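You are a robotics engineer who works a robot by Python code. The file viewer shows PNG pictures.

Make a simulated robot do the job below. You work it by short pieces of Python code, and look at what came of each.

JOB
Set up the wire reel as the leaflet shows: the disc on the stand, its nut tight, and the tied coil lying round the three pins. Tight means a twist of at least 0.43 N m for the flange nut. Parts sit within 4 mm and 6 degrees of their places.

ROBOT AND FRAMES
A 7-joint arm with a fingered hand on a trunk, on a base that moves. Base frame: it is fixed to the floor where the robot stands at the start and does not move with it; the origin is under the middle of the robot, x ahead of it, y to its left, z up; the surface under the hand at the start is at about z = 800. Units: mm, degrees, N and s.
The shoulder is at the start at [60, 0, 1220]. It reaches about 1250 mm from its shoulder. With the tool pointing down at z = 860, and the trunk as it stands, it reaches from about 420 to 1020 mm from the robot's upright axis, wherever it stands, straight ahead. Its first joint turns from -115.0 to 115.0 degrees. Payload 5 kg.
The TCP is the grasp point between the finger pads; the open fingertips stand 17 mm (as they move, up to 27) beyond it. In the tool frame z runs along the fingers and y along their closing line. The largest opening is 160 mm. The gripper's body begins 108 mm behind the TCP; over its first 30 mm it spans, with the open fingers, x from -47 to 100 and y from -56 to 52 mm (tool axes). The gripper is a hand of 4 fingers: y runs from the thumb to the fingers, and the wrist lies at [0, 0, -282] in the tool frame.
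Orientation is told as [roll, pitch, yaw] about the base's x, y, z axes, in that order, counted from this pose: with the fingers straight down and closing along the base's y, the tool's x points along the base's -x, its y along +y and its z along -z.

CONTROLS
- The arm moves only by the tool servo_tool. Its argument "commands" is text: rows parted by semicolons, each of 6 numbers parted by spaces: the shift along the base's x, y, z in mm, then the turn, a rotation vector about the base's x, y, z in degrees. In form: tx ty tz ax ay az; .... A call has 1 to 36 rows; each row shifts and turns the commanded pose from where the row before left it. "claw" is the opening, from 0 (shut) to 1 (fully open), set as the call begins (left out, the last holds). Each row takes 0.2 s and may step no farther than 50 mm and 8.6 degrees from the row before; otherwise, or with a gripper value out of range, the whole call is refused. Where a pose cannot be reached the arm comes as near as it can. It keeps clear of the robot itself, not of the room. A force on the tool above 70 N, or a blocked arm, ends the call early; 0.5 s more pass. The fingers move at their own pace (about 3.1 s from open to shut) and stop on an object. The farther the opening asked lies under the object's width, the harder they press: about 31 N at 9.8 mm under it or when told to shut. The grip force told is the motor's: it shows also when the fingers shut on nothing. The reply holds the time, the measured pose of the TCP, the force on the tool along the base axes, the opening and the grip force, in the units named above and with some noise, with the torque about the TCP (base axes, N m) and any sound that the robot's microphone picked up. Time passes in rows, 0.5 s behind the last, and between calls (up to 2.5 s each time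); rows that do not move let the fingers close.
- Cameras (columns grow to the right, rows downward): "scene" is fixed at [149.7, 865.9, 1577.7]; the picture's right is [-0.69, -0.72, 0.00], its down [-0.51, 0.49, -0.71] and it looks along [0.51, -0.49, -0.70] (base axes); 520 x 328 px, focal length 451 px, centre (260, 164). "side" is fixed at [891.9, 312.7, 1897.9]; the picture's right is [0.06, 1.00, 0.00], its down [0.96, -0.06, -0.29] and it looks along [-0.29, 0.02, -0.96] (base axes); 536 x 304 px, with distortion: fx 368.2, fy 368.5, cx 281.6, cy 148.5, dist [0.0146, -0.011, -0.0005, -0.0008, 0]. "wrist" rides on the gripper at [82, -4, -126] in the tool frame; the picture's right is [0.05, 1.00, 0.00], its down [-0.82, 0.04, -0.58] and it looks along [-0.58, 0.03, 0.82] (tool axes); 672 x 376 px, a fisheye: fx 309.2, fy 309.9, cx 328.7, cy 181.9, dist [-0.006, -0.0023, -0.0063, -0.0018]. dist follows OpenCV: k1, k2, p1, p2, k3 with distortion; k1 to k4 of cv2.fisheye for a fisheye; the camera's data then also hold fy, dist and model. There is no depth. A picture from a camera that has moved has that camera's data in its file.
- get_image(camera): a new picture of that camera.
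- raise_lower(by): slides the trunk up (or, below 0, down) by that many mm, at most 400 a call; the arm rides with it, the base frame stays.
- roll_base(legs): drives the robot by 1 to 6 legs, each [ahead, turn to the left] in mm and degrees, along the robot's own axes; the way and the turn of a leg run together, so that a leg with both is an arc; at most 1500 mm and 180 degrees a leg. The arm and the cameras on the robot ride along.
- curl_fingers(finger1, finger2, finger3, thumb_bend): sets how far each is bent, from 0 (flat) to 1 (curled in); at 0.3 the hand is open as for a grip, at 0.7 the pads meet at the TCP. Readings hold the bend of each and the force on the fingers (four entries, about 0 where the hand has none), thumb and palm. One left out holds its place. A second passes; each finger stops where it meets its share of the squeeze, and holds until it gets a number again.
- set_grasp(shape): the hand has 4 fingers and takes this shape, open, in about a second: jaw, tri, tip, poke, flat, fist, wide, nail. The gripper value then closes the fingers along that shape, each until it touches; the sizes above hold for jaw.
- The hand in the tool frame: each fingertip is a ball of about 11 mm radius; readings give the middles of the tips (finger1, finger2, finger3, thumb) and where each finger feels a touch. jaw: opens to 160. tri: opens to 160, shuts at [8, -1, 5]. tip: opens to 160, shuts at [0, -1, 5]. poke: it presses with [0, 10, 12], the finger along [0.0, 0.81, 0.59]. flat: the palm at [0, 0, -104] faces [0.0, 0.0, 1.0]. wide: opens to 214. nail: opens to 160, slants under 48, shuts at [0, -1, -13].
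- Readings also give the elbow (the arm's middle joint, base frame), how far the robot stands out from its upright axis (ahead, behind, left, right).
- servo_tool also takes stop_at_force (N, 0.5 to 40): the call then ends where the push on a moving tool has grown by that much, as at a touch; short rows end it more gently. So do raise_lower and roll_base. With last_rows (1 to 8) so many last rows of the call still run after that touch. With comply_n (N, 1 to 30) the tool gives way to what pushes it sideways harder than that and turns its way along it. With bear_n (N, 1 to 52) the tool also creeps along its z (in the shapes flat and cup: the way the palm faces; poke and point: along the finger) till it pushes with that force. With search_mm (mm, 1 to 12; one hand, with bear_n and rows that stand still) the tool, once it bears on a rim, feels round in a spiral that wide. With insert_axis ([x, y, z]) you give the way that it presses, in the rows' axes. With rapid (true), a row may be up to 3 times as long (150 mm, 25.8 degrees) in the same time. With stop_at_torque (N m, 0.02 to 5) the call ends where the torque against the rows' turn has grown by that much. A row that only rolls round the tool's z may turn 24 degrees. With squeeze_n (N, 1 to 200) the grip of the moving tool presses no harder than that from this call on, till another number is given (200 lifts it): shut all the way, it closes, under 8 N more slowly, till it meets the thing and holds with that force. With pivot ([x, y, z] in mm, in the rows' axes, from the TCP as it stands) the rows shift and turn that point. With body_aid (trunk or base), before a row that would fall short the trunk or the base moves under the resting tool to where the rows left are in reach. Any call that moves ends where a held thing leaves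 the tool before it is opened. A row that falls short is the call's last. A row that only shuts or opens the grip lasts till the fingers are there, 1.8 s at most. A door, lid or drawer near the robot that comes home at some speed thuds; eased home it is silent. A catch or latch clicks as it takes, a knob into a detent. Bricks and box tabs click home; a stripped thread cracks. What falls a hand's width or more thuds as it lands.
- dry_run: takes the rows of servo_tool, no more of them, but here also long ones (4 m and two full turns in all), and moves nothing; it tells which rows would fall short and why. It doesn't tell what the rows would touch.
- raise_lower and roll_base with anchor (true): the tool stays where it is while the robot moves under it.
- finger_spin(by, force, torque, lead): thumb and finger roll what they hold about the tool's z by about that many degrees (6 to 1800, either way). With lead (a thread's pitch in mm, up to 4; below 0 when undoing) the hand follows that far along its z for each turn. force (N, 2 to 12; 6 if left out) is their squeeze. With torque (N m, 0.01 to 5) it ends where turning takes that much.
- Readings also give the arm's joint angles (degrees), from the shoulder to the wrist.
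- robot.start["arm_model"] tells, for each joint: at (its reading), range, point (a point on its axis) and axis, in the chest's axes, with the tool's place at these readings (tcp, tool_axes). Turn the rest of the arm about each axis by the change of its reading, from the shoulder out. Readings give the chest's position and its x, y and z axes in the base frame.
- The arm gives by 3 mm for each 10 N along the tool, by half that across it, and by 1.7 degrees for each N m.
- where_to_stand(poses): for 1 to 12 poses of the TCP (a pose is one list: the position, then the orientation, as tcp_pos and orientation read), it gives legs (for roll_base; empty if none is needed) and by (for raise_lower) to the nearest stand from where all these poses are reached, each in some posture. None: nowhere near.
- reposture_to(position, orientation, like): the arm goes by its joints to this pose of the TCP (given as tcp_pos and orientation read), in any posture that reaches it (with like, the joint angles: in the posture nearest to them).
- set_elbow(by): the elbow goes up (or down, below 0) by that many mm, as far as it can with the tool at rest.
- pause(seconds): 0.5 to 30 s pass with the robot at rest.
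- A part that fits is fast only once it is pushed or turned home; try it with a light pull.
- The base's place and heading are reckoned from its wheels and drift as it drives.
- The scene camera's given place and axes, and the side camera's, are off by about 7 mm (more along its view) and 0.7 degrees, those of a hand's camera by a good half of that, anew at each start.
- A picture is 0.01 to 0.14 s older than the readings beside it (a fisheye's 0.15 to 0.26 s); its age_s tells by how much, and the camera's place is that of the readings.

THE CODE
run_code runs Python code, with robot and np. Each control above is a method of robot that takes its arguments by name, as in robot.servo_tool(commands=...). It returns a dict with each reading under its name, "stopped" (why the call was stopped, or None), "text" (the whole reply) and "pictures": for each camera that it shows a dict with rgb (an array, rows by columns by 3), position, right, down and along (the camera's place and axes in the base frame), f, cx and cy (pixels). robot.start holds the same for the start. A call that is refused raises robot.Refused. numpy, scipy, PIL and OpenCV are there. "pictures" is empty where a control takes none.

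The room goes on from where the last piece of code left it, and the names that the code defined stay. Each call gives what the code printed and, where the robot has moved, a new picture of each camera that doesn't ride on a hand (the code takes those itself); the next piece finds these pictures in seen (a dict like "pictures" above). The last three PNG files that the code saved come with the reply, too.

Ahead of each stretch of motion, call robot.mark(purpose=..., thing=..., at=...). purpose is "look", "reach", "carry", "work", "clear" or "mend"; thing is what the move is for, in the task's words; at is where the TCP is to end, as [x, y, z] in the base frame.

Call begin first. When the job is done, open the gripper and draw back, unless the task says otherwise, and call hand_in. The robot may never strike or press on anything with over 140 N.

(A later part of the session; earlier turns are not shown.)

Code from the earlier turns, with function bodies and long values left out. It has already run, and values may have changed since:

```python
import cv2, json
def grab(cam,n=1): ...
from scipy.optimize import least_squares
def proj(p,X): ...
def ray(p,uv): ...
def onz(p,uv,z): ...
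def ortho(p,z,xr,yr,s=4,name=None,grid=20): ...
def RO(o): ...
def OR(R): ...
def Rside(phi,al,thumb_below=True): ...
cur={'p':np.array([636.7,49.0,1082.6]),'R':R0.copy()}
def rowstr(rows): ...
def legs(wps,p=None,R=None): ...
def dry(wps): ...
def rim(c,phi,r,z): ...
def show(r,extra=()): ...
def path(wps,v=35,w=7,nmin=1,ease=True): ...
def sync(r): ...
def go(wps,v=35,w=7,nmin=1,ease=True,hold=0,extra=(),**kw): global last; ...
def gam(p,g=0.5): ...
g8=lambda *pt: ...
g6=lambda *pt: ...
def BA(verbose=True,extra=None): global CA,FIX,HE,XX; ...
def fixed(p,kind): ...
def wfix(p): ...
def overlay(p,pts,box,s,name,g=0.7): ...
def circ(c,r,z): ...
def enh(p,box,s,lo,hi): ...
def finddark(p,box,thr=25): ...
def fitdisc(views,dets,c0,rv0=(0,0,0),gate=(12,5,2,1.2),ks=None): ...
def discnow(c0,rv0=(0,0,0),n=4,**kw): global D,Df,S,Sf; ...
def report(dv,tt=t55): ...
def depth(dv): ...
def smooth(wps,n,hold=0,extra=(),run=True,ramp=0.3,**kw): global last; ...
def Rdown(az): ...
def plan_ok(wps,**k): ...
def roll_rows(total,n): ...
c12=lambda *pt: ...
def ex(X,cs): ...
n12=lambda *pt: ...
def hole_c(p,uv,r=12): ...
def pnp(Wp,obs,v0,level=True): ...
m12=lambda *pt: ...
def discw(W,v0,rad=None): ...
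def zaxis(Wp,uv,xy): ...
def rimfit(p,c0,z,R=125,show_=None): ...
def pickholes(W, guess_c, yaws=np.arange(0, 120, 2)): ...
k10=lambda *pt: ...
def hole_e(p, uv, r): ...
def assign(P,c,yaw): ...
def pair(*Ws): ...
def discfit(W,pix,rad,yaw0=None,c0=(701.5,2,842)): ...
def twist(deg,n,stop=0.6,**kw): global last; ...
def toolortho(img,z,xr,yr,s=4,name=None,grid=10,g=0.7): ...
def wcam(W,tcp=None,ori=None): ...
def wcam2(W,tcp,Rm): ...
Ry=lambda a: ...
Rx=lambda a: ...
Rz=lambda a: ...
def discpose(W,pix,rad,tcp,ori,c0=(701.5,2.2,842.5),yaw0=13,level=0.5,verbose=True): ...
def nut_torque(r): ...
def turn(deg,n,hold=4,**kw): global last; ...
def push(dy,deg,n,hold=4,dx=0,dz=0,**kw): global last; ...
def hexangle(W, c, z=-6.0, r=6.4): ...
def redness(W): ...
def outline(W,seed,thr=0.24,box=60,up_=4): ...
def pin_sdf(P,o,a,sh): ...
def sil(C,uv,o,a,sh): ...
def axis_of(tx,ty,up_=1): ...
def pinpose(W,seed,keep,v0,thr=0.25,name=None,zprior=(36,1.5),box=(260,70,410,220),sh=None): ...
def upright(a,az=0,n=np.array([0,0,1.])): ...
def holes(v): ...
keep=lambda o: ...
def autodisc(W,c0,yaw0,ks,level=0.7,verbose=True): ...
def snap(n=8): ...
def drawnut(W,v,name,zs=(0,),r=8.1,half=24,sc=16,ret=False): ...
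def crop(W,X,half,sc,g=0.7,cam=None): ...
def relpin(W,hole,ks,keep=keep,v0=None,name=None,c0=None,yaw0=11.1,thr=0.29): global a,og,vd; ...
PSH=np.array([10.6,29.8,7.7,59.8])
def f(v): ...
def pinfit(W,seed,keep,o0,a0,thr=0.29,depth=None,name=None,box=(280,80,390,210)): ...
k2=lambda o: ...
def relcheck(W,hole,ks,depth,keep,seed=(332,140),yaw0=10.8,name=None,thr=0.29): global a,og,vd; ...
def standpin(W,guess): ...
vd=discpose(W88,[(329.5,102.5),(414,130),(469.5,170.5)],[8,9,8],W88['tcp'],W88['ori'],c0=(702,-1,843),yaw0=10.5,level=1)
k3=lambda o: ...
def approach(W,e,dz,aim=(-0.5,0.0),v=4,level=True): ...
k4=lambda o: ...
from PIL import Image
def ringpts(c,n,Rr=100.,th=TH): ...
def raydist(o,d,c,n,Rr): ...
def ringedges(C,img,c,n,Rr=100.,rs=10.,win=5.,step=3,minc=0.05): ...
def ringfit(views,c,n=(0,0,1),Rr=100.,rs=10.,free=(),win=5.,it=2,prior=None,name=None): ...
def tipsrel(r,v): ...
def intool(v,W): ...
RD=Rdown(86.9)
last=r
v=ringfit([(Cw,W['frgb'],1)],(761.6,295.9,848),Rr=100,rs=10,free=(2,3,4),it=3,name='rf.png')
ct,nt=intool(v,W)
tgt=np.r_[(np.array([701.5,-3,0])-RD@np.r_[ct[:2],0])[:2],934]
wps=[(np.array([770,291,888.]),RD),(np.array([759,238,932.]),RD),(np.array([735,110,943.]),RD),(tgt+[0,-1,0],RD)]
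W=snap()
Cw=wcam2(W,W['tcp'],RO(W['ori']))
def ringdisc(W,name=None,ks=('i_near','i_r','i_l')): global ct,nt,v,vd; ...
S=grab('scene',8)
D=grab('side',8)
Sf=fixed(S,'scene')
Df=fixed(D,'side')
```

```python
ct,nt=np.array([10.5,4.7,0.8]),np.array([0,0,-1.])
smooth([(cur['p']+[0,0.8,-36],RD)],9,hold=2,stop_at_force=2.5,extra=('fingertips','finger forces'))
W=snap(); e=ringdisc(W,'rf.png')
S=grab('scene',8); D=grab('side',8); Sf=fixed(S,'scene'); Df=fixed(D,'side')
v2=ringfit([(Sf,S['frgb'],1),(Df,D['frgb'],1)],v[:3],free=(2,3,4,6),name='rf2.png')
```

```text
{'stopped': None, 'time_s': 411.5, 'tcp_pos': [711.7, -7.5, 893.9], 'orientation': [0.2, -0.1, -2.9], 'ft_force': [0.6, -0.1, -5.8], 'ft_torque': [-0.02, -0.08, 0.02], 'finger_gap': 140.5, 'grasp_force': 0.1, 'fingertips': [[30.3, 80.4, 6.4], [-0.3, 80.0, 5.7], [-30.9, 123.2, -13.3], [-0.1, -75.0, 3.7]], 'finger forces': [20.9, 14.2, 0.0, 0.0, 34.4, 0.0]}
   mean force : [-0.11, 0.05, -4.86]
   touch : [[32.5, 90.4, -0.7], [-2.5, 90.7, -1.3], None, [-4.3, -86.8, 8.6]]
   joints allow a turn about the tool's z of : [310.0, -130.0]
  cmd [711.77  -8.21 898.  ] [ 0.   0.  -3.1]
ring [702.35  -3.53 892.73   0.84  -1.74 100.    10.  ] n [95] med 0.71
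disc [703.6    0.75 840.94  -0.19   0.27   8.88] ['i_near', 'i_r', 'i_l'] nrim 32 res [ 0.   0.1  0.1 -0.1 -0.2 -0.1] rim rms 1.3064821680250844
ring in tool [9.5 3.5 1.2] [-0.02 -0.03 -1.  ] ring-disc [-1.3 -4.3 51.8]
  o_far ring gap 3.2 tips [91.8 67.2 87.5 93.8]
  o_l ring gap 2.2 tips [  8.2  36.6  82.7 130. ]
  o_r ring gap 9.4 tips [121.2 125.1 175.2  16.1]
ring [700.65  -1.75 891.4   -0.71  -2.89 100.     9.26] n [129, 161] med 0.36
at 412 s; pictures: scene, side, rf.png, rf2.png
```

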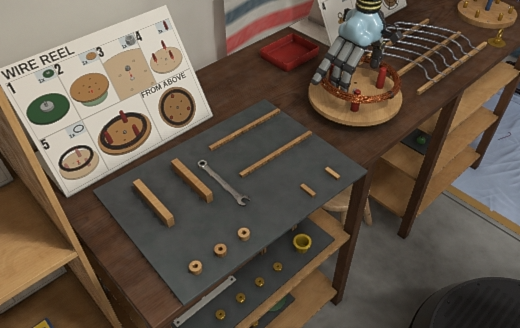

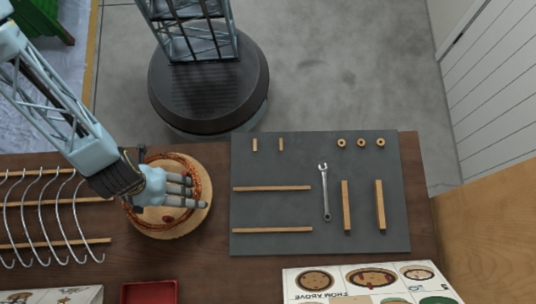

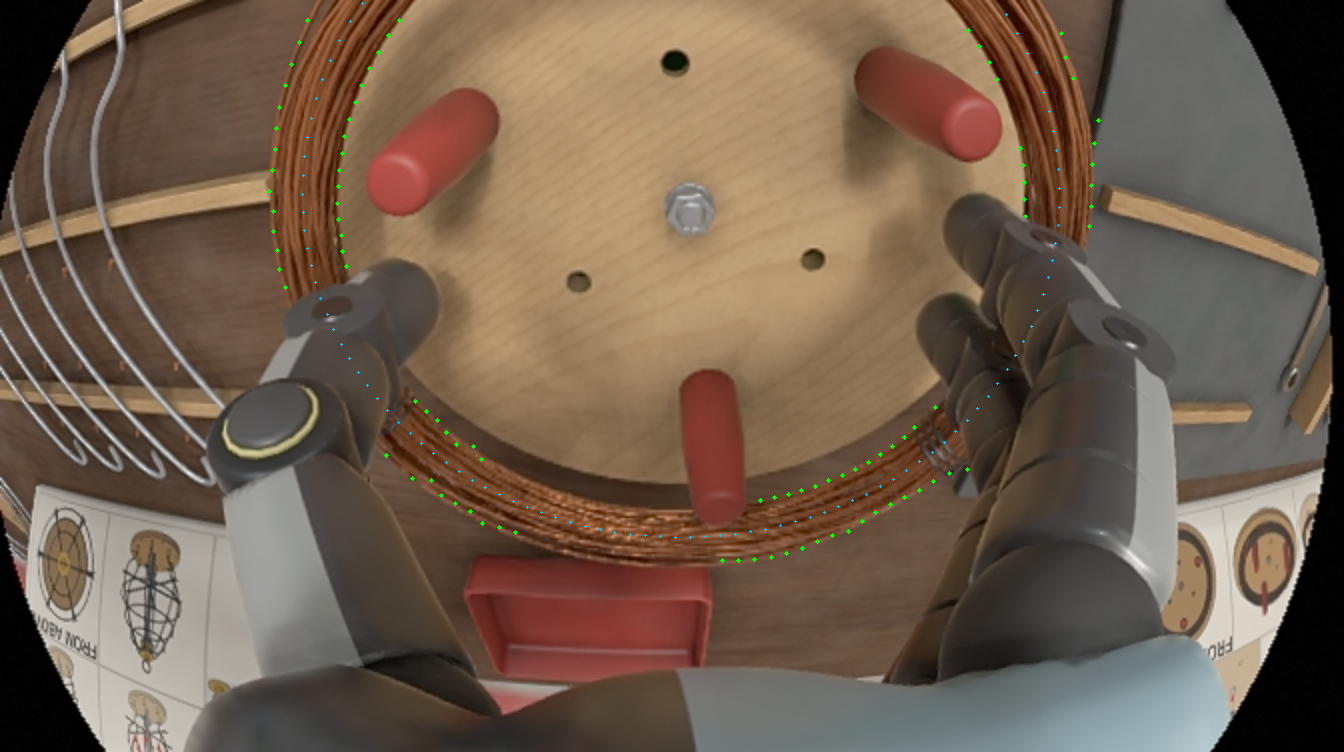

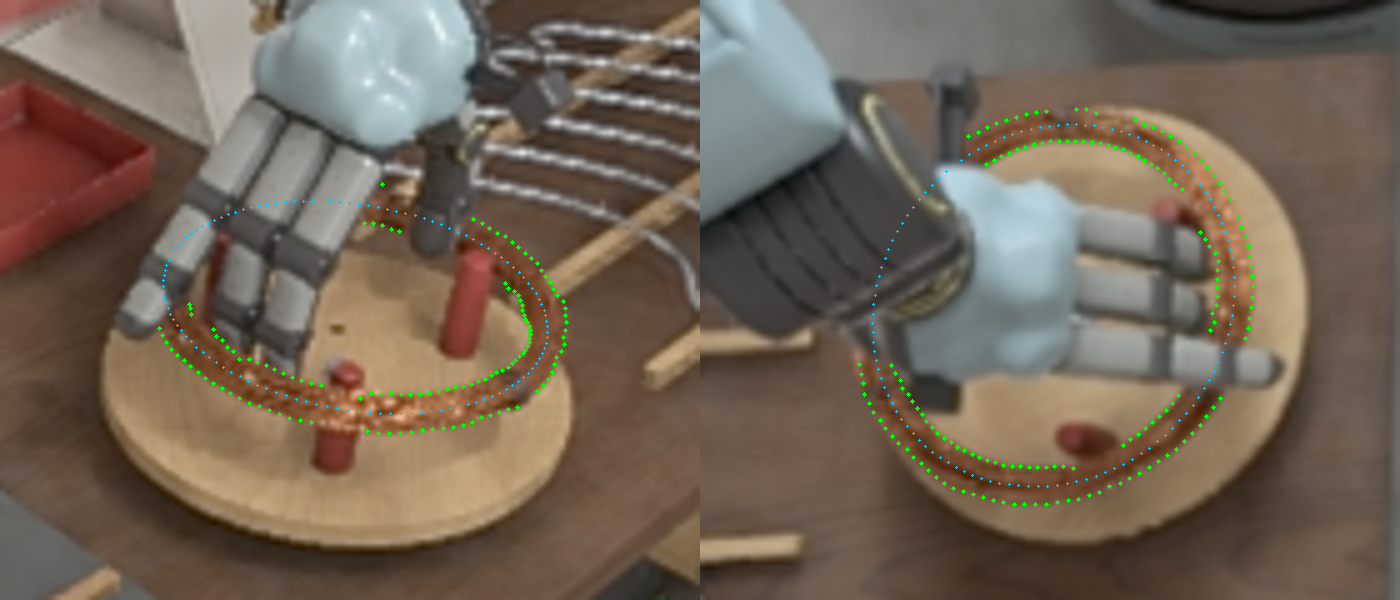

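```python
for nm,p in (('scene',Sf),('side',Df)):
    print(nm,rimfit(p,(701.5,-1),842.3))
print(Sf['frgb'].shape)
for nm,p,im in (('scene',Sf,S),('side',Df,D)):
    ringfit([(p,im['frgb'],1)],(701,-2,891.6),n=(0,-0.04,1),rs=9.6,free=(6,))
Cw=wcam2(W,W['tcp'],RO(W['ori']))
for tl in (0,-1.5,-3): ringfit([(Cw,W['frgb'],1)],(702,-3,892),n=(0,np.radians(tl),1),rs=10,free=(2,6))
# pins by their outlines in the wrist picture
for k in ('o_far','o_l','o_r'):
    h=holes(vd)[k]; seed=proj(Cw,h+[0,0,30])[0]
    try:
        o=outline(W,seed,0.3,box=70)[::3]
        s=least_squares(lambda q: sil(Cw,o,np.r_[q[:2],q[2]],np.array([0,0,1.]),PSH)/0.15,np.r_[h[:2],842.3],loss='cauchy',f_scale=1.5)
        print(k,h.round(1),s.x.round(1),round(np.sqrt(np.median(s.fun**2))*0.15,3))
    except Exception as ex: print(k,ex)
```

```text
scene (array([703.02,   0.84, 125.82]), 33)
side (array([703.41,   1.34, 126.37]), 29)
(328, 520, 3)
ring [700.03  -1.45 891.6    0.    -2.29 100.     9.03] n [133] med 0.53
ring [700.58  -1.37 891.6    0.    -2.29 100.     9.14] n [158] med 0.4
ring [702.    -1.93 891.91   0.     0.   100.     8.94] n [97] med 0.4
ring [701.94  -3.45 891.77   0.    -1.5  100.     9.19] n [97] med 0.3
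ring [701.64  -4.95 891.62   0.    -3.   100.     9.26] n [95] med 0.54
o_far [777.8   9.  840.6] [756.9   8.4 868.1] 13.109
o_l [659.3  60.9 840.9] [659.1  60.4 841. ] 0.182
o_r [673.7 -67.7 841.3] [673.4 -68.2 841.3] 0.14
at 412 s; pictures: none, as the robot has not moved
```

```python
p0=cur['p'].copy()
smooth([(p0+[2.0,3.0,-7],RD),(p0+[2.3,3.2,-35],RD)],12,hold=1,ramp=0.25,stop_at_force=2.0,extra=('fingertips','finger forces'))
W=snap(); e=ringdisc(W,'rf.png')
S=grab('scene',8); D=grab('side',8); Sf=fixed(S,'scene'); Df=fixed(D,'side')
v2=ringfit([(Sf,S['frgb'],1),(Df,D['frgb'],1)],v[:3],free=(2,3,4,6),name='rf2.png')
```

```text
{'stopped': "stopped in row 13: the force on the tool changed by as much as was asked; the commanded pose now lies on the row's line, as far along as the tool got", 'time_s': 414.6, 'tcp_pos': [714.7, -3.6, 861.7], 'orientation': [-0.2, -0.1, -2.9], 'ft_force': [-0.2, -0.5, -0.9], 'ft_torque': [-0.26, -0.03, 0.01], 'finger_gap': 140.8, 'grasp_force': 0.1, 'fingertips': [[30.3, 80.4, 6.4], [-0.5, 80.6, 6.6], [-30.9, 123.2, -13.3], [-0.1, -74.7, 7.4]], 'finger forces': [24.7, 18.6, 0.0, 0.0, 42.2, 0.1]}
   touch : [[32.2, 89.3, -0.7], [-0.4, 90.4, 1.4], None, [-6.4, -85.3, 9.8]]
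   joints allow a turn about the tool's z of : [310.0, -140.0]
   stopped in row 13 : the force on the tool changed by as much as was asked; the commanded pose now lies on the row's line, as far along as the tool got
  cmd [714.7  -3.6 861.7] [-0.2 -0.1 -2.9]
ring [707.67   1.41 855.98   1.56  -2.43 100.    10.  ] n [80] med 0.48
disc [704.86   1.79 837.04  -2.36   0.2   10.42] ['i_near', 'i_r', 'i_l'] nrim 19 res [-0.1  0.1  5.2 -0.3  0.  -8.2] rim rms 3.681924589226341
ring in tool [7.3 4.7 5.7] [-0.03 -0.04 -1.  ] ring-disc [ 2.8 -0.4 18.9]
  o_far ring gap 7.7 tips [90.7 66.7 88.  91.6]
  o_l ring gap 3.0 tips [ 13.1  41.2  87.8 127.1]
  o_r ring gap 4.3 tips [124.7 129.1 178.6  14.6]
ring [705.56   1.47 854.59  -0.39  -3.51 100.    10.27] n [128, 157] med 0.37
at 415 s; pictures: scene, side, rf.png, rf2.png
```

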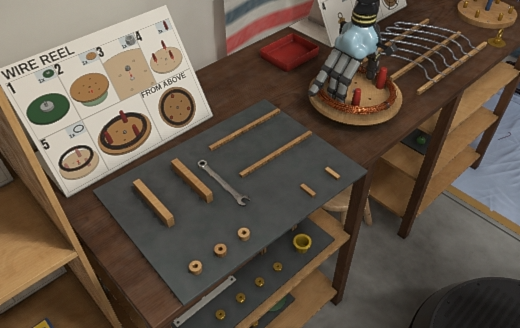

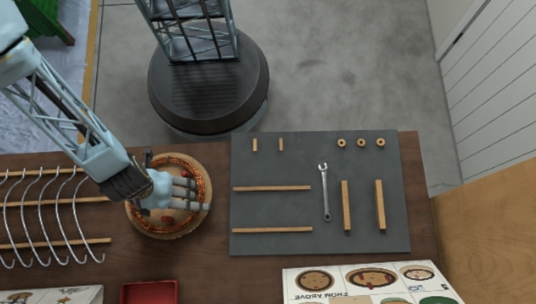

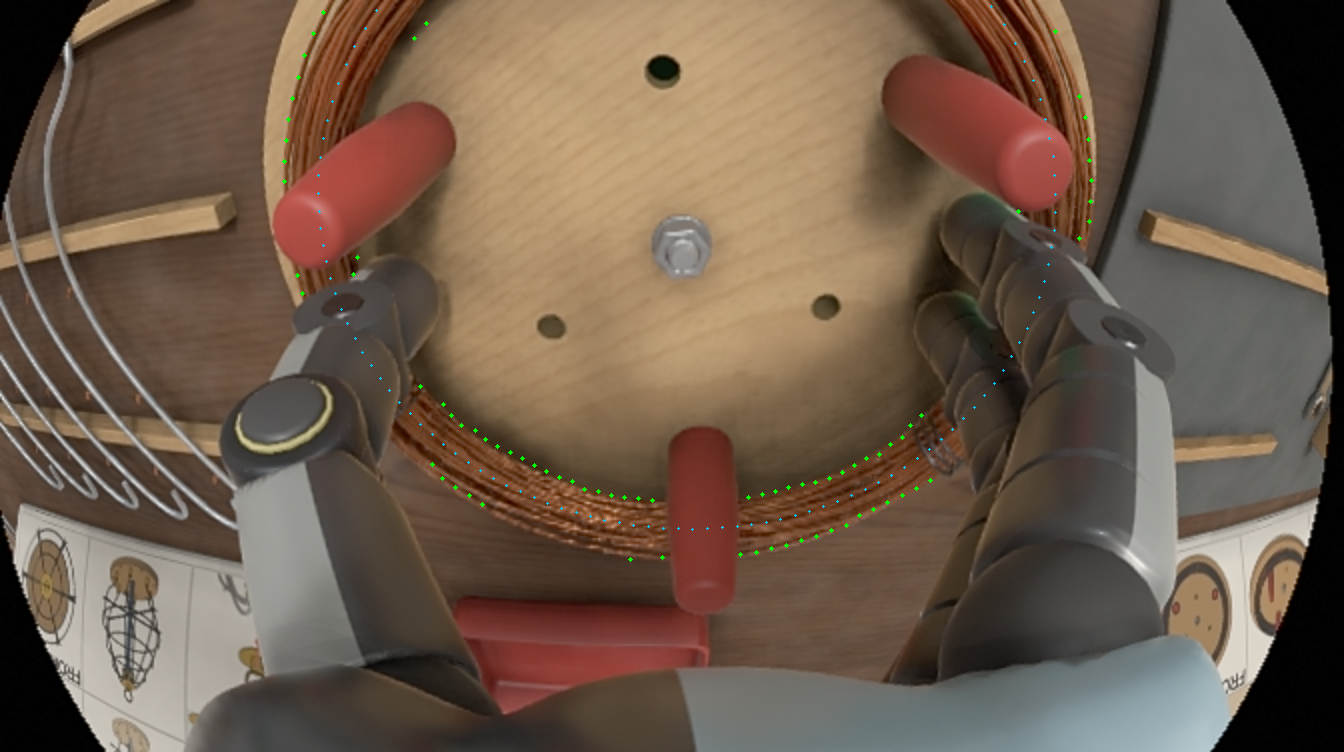

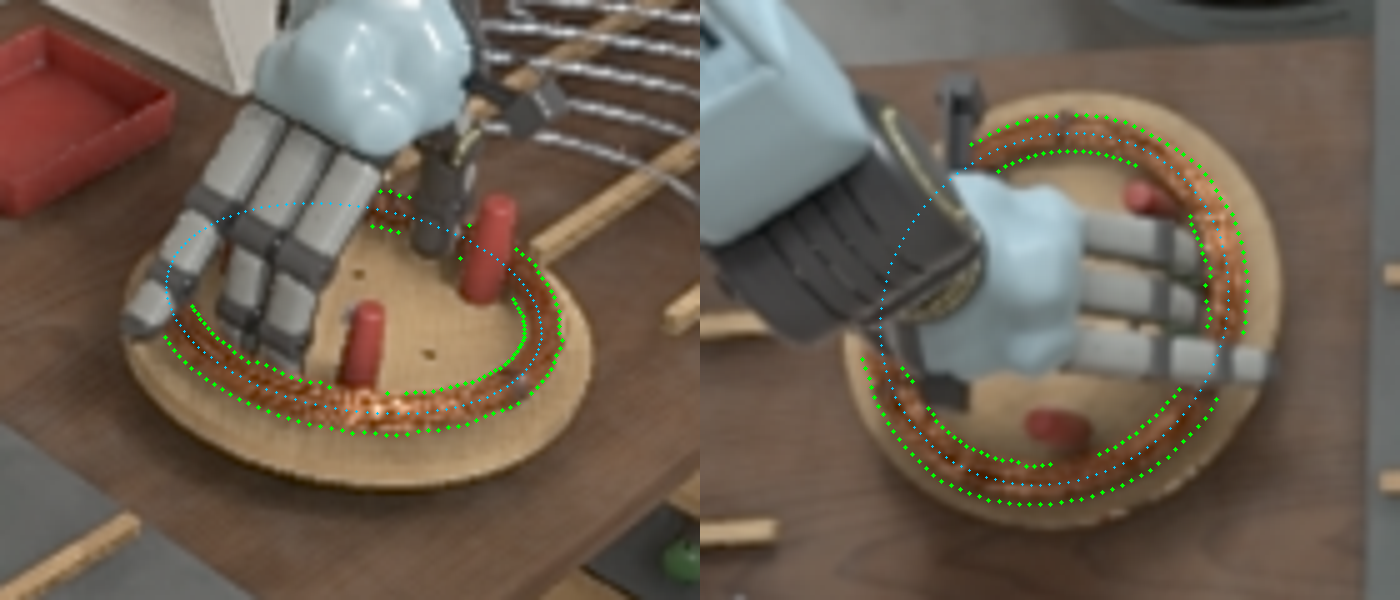

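```python
go([(cur['p']+[-2.0,-0.3,0],cur['R'])],v=1.0,hold=2,extra=('finger forces',))
S=grab('scene',8); D=grab('side',8); Sf=fixed(S,'scene'); Df=fixed(D,'side')
v2=ringfit([(Sf,S['frgb'],1),(Df,D['frgb'],1)],v2[:3],n=np.r_[np.radians(v2[3:5]),1],free=(2,3,4,6))
for nm,p in (('scene',Sf),('side',Df)): print(nm,rimfit(p,(703,1),842.3))
```

```text
{'stopped': None, 'time_s': 416.1, 'tcp_pos': [711.9, -4.2, 862.5], 'orientation': [-0.3, -0.1, -2.8], 'ft_force': [2.0, -0.6, 2.0], 'ft_torque': [-0.33, -0.03, 0.05], 'finger_gap': 141.8, 'grasp_force': 0.0, 'finger forces': [28.5, 17.3, 0.0, 0.0, 43.9, 0.0]}
   mean force : [1.76, -0.11, 1.18]
   touch : [[30.8, 91.1, 1.7], [-0.5, 92.0, -1.6], None, [-5.5, -84.2, 10.2]]
   joints allow a turn about the tool's z of : [310.0, -140.0]
  cmd [712.7  -3.9 861.7] [-0.2 -0.1 -2.9]
ring [703.37   1.36 854.31  -1.1   -4.1  100.    10.4 ] n [128, 156] med 0.42
scene (array([701.33,   4.49, 126.25]), 21)
side (array([701.96,   2.48, 124.48]), 33)
at 416 s; pictures: scene, side
```

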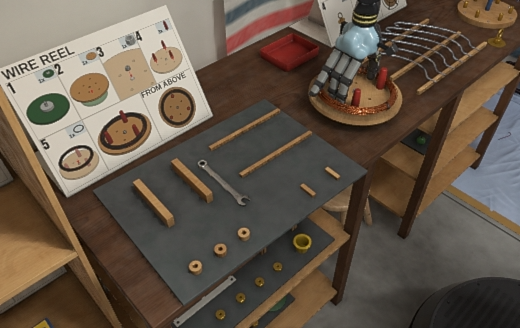

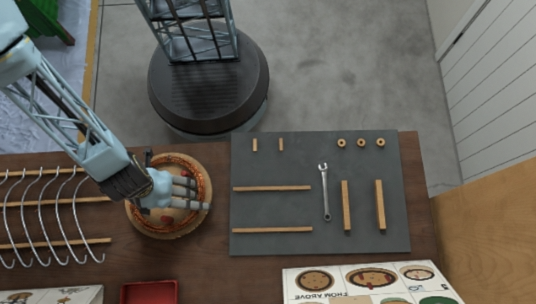

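```python
robot.mark(purpose='clear',thing='tied coil',at=[712,-4,990])
r=robot.servo_tool(commands=rowstr([np.zeros(6)]*5),claw=116/160); last=r; show(r,('fingertips','finger forces'))
W=snap(); vd=np.array([703.4,0.8,841.5,0,0,9.0]); ct,nt=np.array([8.5,5,9.5]),np.array([0,0,-1.]); e=ringdisc(W,'rf.png')
S=grab('scene',8); D=grab('side',8); Sf=fixed(S,'scene'); Df=fixed(D,'side')
v2=ringfit([(Sf,S['frgb'],1),(Df,D['frgb'],1)],(703,1,852),free=(2,3,4,6),name='rf2.png')
for nm,p in (('scene',Sf),('side',Df)): print(nm,rimfit(p,(703,1),842.3))
```

```text
{'stopped': None, 'time_s': 417.6, 'tcp_pos': [711.6, -4.0, 862.2], 'orientation': [0.2, 0.0, -2.9], 'ft_force': [-1.0, 0.8, 0.1], 'ft_torque': [0.03, 0.01, -0.01], 'finger_gap': 114.8, 'grasp_force': 0.0, 'fingertips': [[29.7, 67.7, 6.7], [-0.1, 68.1, 5.7], [-30.9, 123.2, -13.3], [-0.1, -70.0, 5.1]], 'finger forces': [0.0, 0.0, 0.1, 0.0, 0.1, 0.0]}
   mean force : [0.34, 0.34, 0.42]
   joints allow a turn about the tool's z of : [310.0, -140.0]
ring [704.28   1.89 853.15   1.45   2.31 100.    10.  ] n [74] med 0.55
disc [703.21   0.   843.01   0.02  -0.51   7.83] ['i_near', 'i_r', 'i_l'] nrim 12 res [-0.   0.1  0.  -0.1  0.1  0. ] rim rms 2.667022311873504
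ring in tool [7.6 5.5 9.1] [-0.02  0.04 -1.  ] ring-disc [ 1.1  1.9 10.1]
  o_far ring gap 6.2 tips [87.8 63.3 92.9 85.3]
  o_l ring gap 5.9 tips [  4.4  33.9  83.8 121.9]
  o_r ring gap 2.8 tips [112.4 117.5 179.2  15.3]
ring [702.8    0.31 852.78  -1.38  -0.83 100.    10.25] n [123, 160] med 0.45
scene (array([703.34,   0.51, 126.19]), 24)
side (array([702.88,   2.22, 125.1 ]), 34)
at 418 s; pictures: scene, side, rf.png, rf2.png
```

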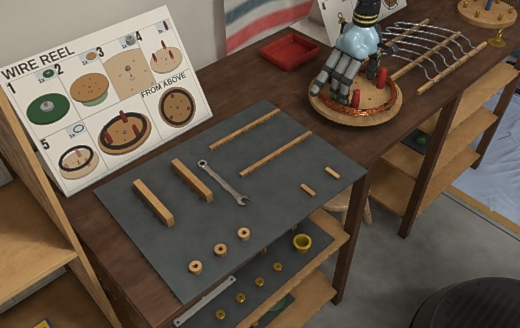

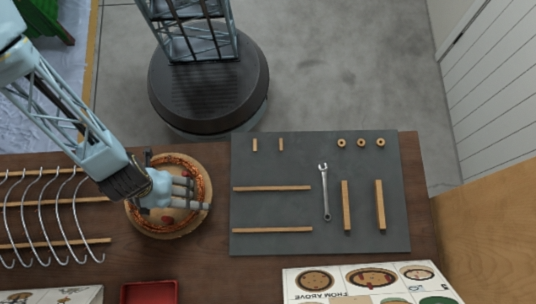

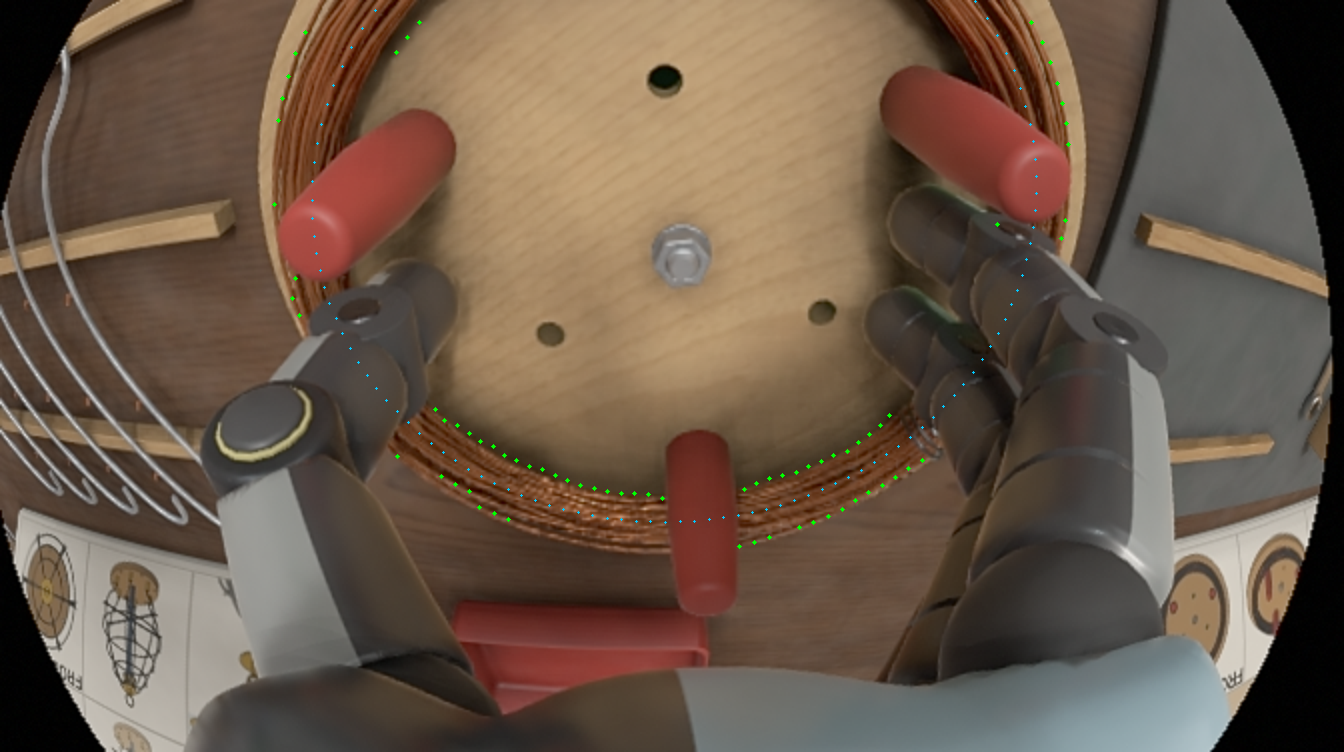

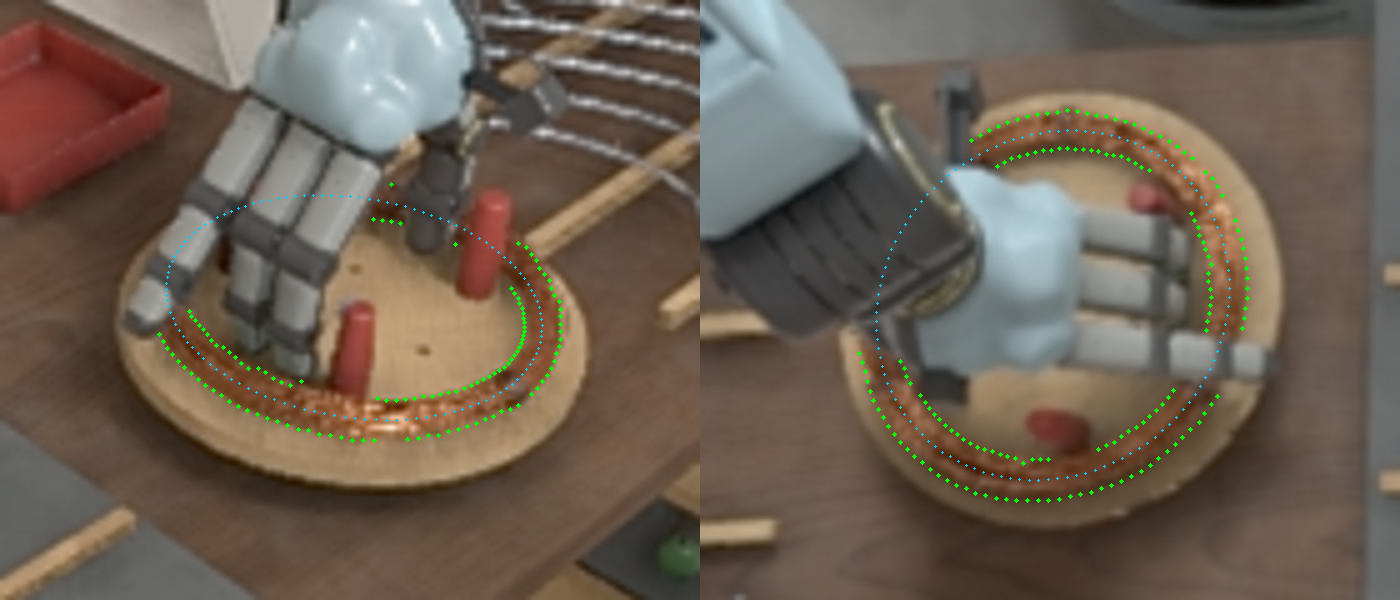

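```python
p0=cur['p'].copy()
smooth([(p0+[3,1,10],RD),(p0+[4,1,65],RD),(p0+[4,1,105],RD)],11,hold=2,extra=('finger forces',))
W=snap(); Wend=W; Cw=wcam2(W,W['tcp'],RO(W['ori']))
Image.fromarray(gam(W,0.8)).resize((1344,752),Image.BICUBIC).save('w.png')
vd=autodisc(W,np.array([703.2,0.5,842.3]),7.8,['i_near','i_r','i_l'],level=1.0)
v=ringfit([(Cw,W['frgb'],1)],(703,1,852.5),Rr=100,rs=10,free=(2,6),it=3,win=4,name='rf.png'); print('ring-disc',(v[:3]-vd[:3]).round(1))
```

```text
{'stopped': None, 'time_s': 420.4, 'tcp_pos': [715.9, -2.7, 967.1], 'orientation': [0.2, 0.0, -2.9], 'ft_force': [0.9, -0.3, -0.5], 'ft_torque': [0.0, 0.02, -0.01], 'finger_gap': 116.4, 'grasp_force': 0.0, 'finger forces': [0.0, 0.0, 0.1, 0.0, 0.0, 0.0]}
   mean force : [-0.18, -0.09, 0.78]
   joints allow a turn about the tool's z of : [310.0, -130.0]
  cmd [716.7  -2.9 966.7] [ 0.   0.  -3.1]
disc [702.86  -1.13 842.49  -0.16   0.56   7.86] ['i_near', 'i_r', 'i_l'] nrim 49 res [-0.   0.3  0.  -0.2 -0.1 -0.2] rim rms 1.1015001128209077
ring [701.2   -3.31 853.82   0.     0.   100.     9.69] n [144] med 0.35
ring-disc [-1.7 -2.2 11.3]
at 420 s; pictures: scene, side, w.png, rf.png
```

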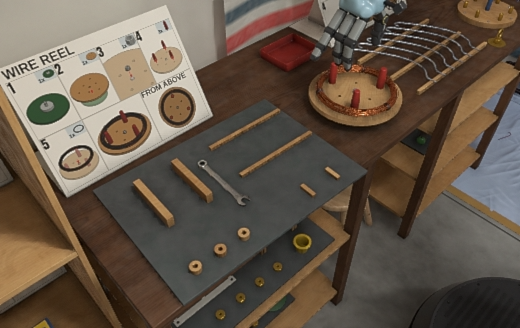

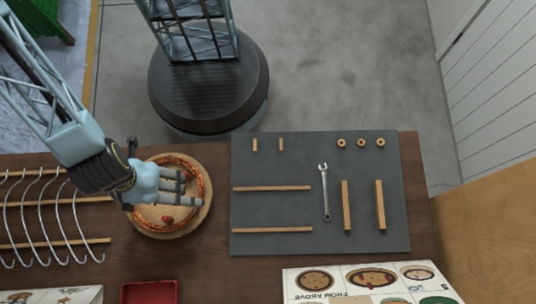

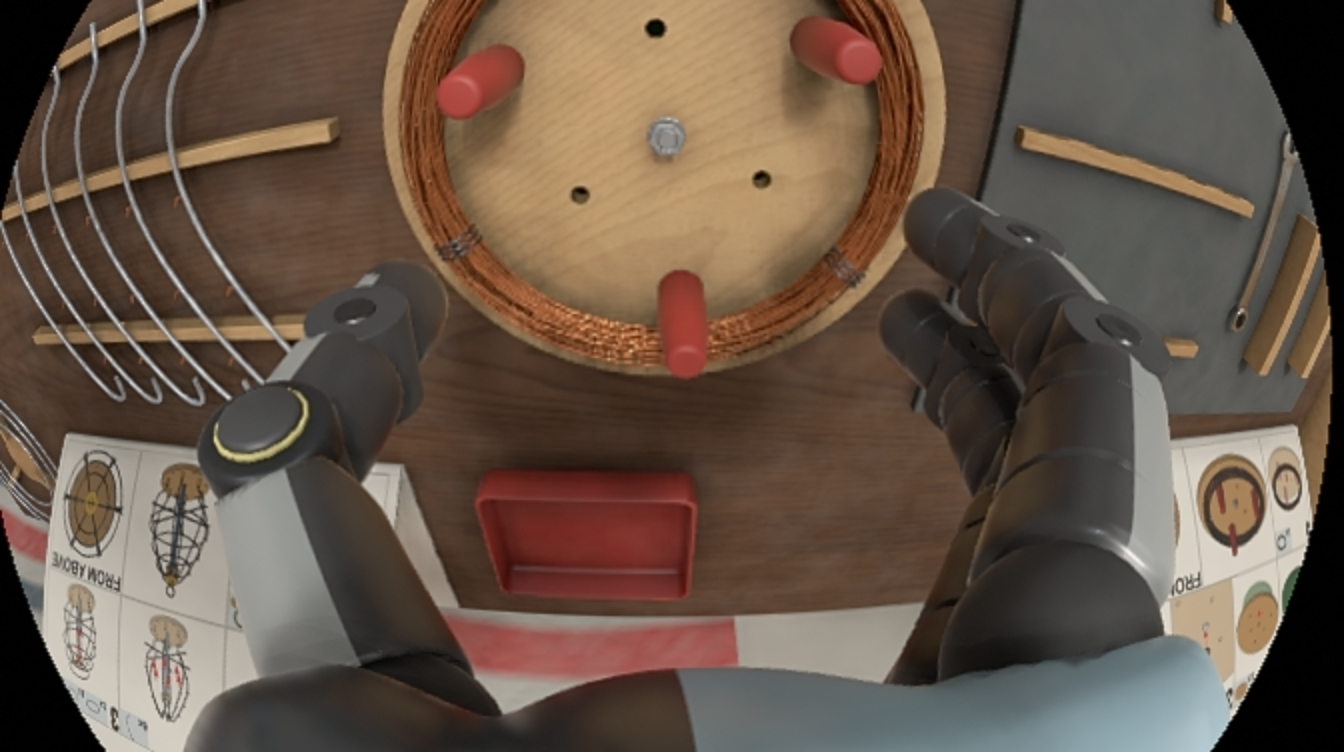

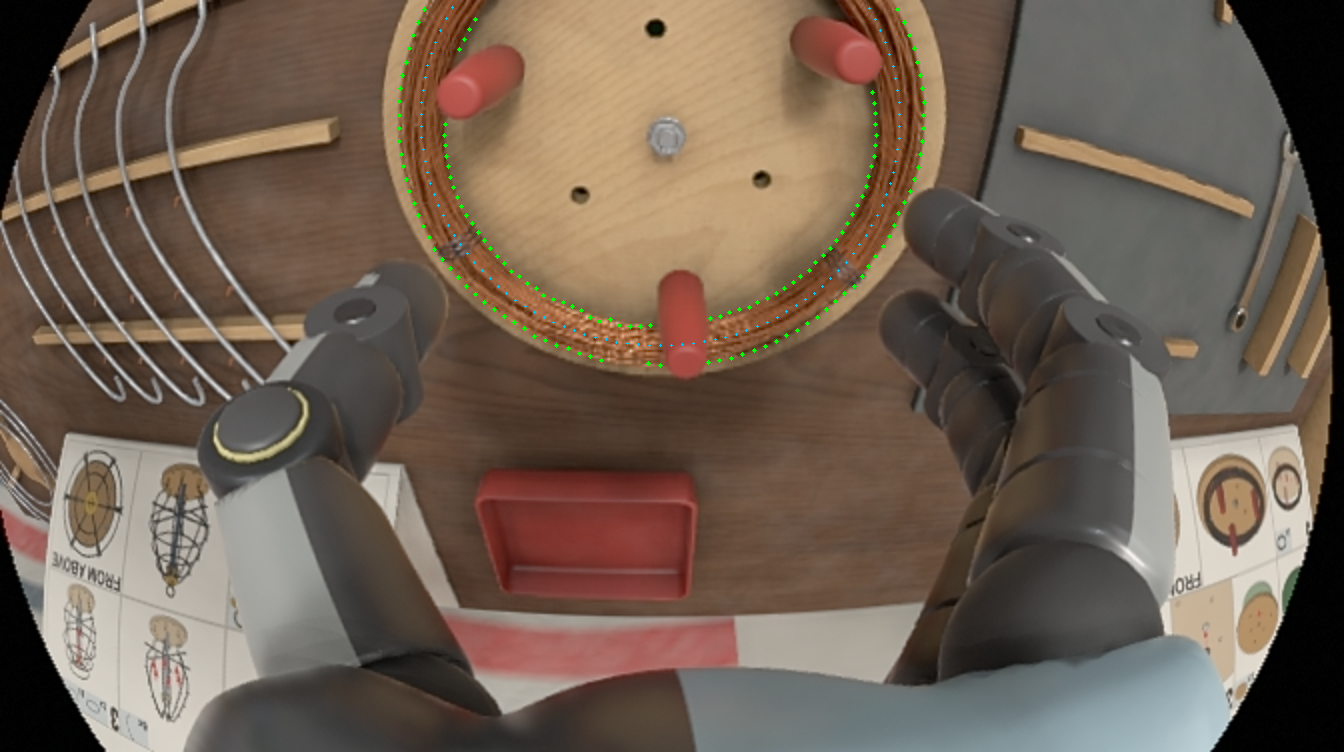

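```python
def rim2(C,img,c0,z,lo=118,hi=133):
    ang=np.radians(np.arange(0,360,2)); rs=np.arange(lo,hi,0.2); g=img[...,1].astype(np.float32); P=[]; A=[]
    for a_ in ang:
        X=np.stack([c0[0]+rs*np.cos(a_),c0[1]+rs*np.sin(a_),np.full(len(rs),z)],1); uv=proj(C,X).astype(np.float32)
        if uv[:,1].min()<2 or uv[:,1].max()>img.shape[0]-3: continue
        # skip where the disc's side face shows
        dv=np.array(C['position'][:2])-X[35,:2]
        if dv@np.array([np.cos(a_),np.sin(a_)])>-5: continue
        q=cv2.remap(g,uv[None,:,0],uv[None,:,1],cv2.INTER_LINEAR)[0]
        pk=q[10:32].max(); lo_=q[-10:].mean()
        if pk<95 or pk-lo_<40 or q[-10:].std()>4: continue
        h=(pk+lo_)/2; j=len(q)-1-np.argmax(q[::-1]>h); t=(q[j]-h)/(q[j]-q[j+1]+1e-6); rr=rs[j]+0.2*t
        P.append([c0[0]+rr*np.cos(a_),c0[1]+rr*np.sin(a_)]); A.append(np.degrees(a_))
    P=np.array(P); s=least_squares(lambda v:np.linalg.norm(P-v[:2],axis=1)-v[2],np.r_[c0[:2],125],loss='cauchy',f_scale=0.3)
    return s.x.round(2),len(P),np.median(abs(s.fun)).round(2)
W=snap(16); Cw=wcam2(W,W['tcp'],RO(W['ori']))
print('wrist rim',rim2(Cw,W['frgb'],(703,-1),842.5))
hs=np.array([onz(Cw,[hole_e(W,proj(Cw,holes(vd)[k])[0],309*4.2/260*1.65)],842.5)[0] for k in ('i_near','i_r','i_l')]); print('holes mean',hs.mean(0).round(2),np.linalg.norm(hs-hs.mean(0),axis=1).round(2))
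for z in (852.0,853.0): ringfit([(Cw,W['frgb'],1)],(702,-2,z),Rr=100,rs=10,free=(5,6),it=3,win=4)
E=ringedges(Cw,W['frgb'],np.array([701.5,-3,852.5]),[0,0,1],win=4,step=2)
for sg in (1,-1):
    d=ray(Cw,E[E[:,3]==sg][:,:2]); d/=np.linalg.norm(d,axis=1)[:,None]
    s=least_squares(lambda q: raydist(np.array(Cw['position']),d,np.r_[q[:2],852.5],[0,0,1],100)-q[2],[702,-2,10],loss='cauchy',f_scale=0.6); print('side',sg,s.x.round(2),len(d))
S=grab('scene',16); D=grab('side',16); Sf=fixed(S,'scene'); Df=fixed(D,'side')
for nm,p,im in (('scene',Sf,S),('side',Df,D)):
    print(nm,rimfit(p,(703,1),842.3)); ringfit([(p,im['frgb'],1)],(702,0,852.3),free=(6,))
Cw['rgb']=gam(W,0.8); Df2=dict(Df); Df2['rgb']=gam(D,0.8)
Image.fromarray(np.hstack([ortho(Cw,847,(565,840),(-138,138),s=3),ortho(Df2,847,(565,840),(-138,138),s=3)])).save('o.png')
```

```text
wrist rim (array([702.5 ,  -1.25, 124.75]), 65, np.float64(0.07))
holes mean [702.85  -1.11 842.5 ] [46.01 45.93 45.87]
ring [701.69  -3.33 852.     0.     0.   100.73   9.75] n [143] med 0.35
ring [701.41  -3.34 853.     0.     0.   100.33   9.71] n [141] med 0.35
side 1 [701.72  -3.54   9.39] 98
side -1 [701.09  -3.01  10.24] 92
scene (array([703.15,   0.19, 125.94]), 29)
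ring [701.49  -1.24 852.3    0.     0.   100.     9.6 ] n [195] med 0.37
side (array([703.62,   1.11, 126.32]), 38)
ring [702.51  -0.43 852.3    0.     0.   100.    10.63] n [145] med 0.31
at 420 s; pictures: o.png
```

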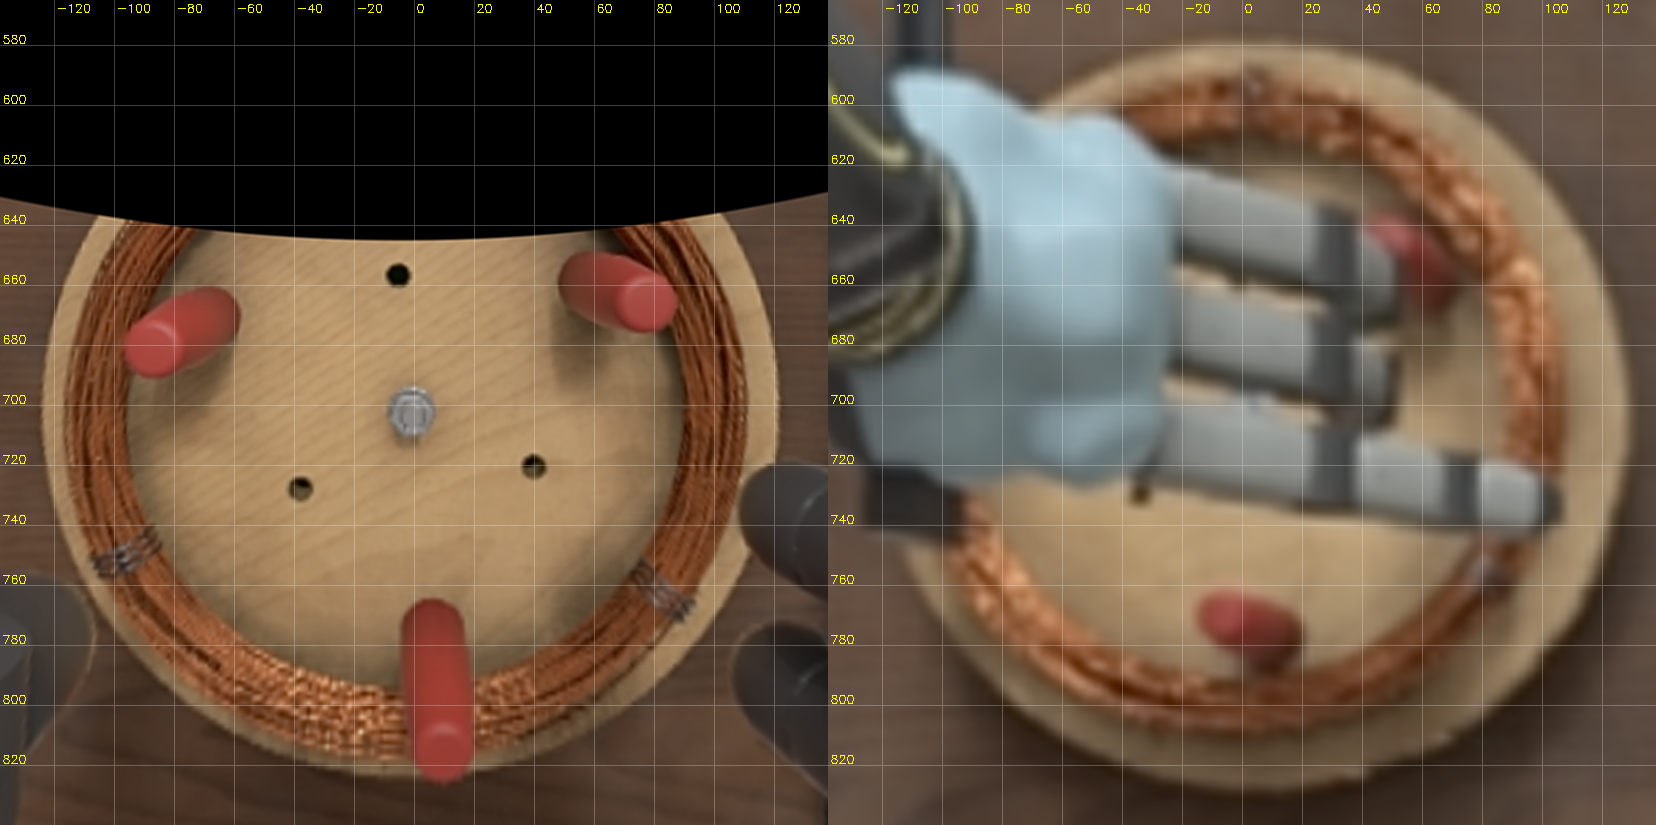

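```python
robot.mark(purpose='clear',thing='wire reel',at=[600,-20,1075])
smooth([(np.array([680,-8,1030.]),RD),(np.array([600,-20,1075.]),RD)],10,hold=2,claw=1.0)
W=snap(12); Cw=wcam2(W,W['tcp'],RO(W['ori']))
S=grab('scene',12); D=grab('side',12); Sf=fixed(S,'scene'); Df=fixed(D,'side')
vd=autodisc(W,np.array([703.0,-0.5,842.3]),7.8,['i_near','i_r','i_l'],level=2.0)
v=ringfit([(Cw,W['frgb'],1)],(702,-2,852.5),free=(2,6),it=3,win=4); print('ring-disc',(v[:3]-vd[:3]).round(1))
for nm,p,im in (('scene',Sf,S),('side',Df,D)):
    print(nm,rimfit(p,(703,1),842.3)); ringfit([(p,im['frgb'],1)],(702,0,852.3),free=(6,))
ringfit([(Sf,S['frgb'],1),(Df,D['frgb'],1)],(702,0,852.3),free=(2,3,4,6))
Image.fromarray(gam(W,0.8)).resize((1344,752),Image.BICUBIC).save('w.png')
Image.fromarray(np.hstack([np.array(Image.fromarray(gam(S,0.8)).crop((295,50,415,140)).resize((720,540),Image.BICUBIC)),np.array(Image.fromarray(gam(D,0.8)).crop((105,148,233,244)).resize((720,540),Image.BICUBIC))])).save('fin.png')
Image.fromarray(np.vstack([np.hstack([robot.start['pictures']['scene']['rgb'],S['rgb']])[:, :1040],np.hstack([robot.start['pictures']['side']['rgb'][:,:520],D['rgb'][:,:520]])])).resize((1560,948),Image.BICUBIC).save('cmp.png')
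```

```text
{'stopped': None, 'time_s': 422.9, 'tcp_pos': [598.9, -19.5, 1075.3], 'orientation': [0.2, -0.1, -2.9], 'ft_force': [-0.2, -0.3, 0.0], 'ft_torque': [0.01, 0.03, -0.01], 'finger_gap': 159.9, 'grasp_force': 0.2}
   mean force : [-0.37, 0.27, -0.19]
   joints allow a turn about the tool's z of : [320.0, -140.0]
  cmd [ 600.  -20. 1075.] [ 0.   0.  -3.1]
disc [701.49  -0.73 840.8   -0.1   -0.19   7.85] ['i_near', 'i_r', 'i_l'] nrim 105 res [ 0.  -0.6  0.2 -0.5 -0.2 -0.5] rim rms 0.9099842932286446
ring [700.43  -3.14 852.73   0.     0.   100.     9.61] n [219] med 0.43
ring-disc [-1.1 -2.4 11.9]
scene (array([704.95,  -0.65, 126.47]), 28)
ring [701.31  -1.24 852.3    0.     0.   100.     9.66] n [192] med 0.35
side (array([702.64,   1.66, 125.48]), 54)
ring [702.5   -0.08 852.3    0.     0.   100.    10.17] n [219] med 0.48
ring [702.    -0.53 851.81  -0.33  -0.65 100.     9.94] n [187, 219] med 0.45
at 423 s; pictures: scene, side, w.png, fin.png, cmp.png
```

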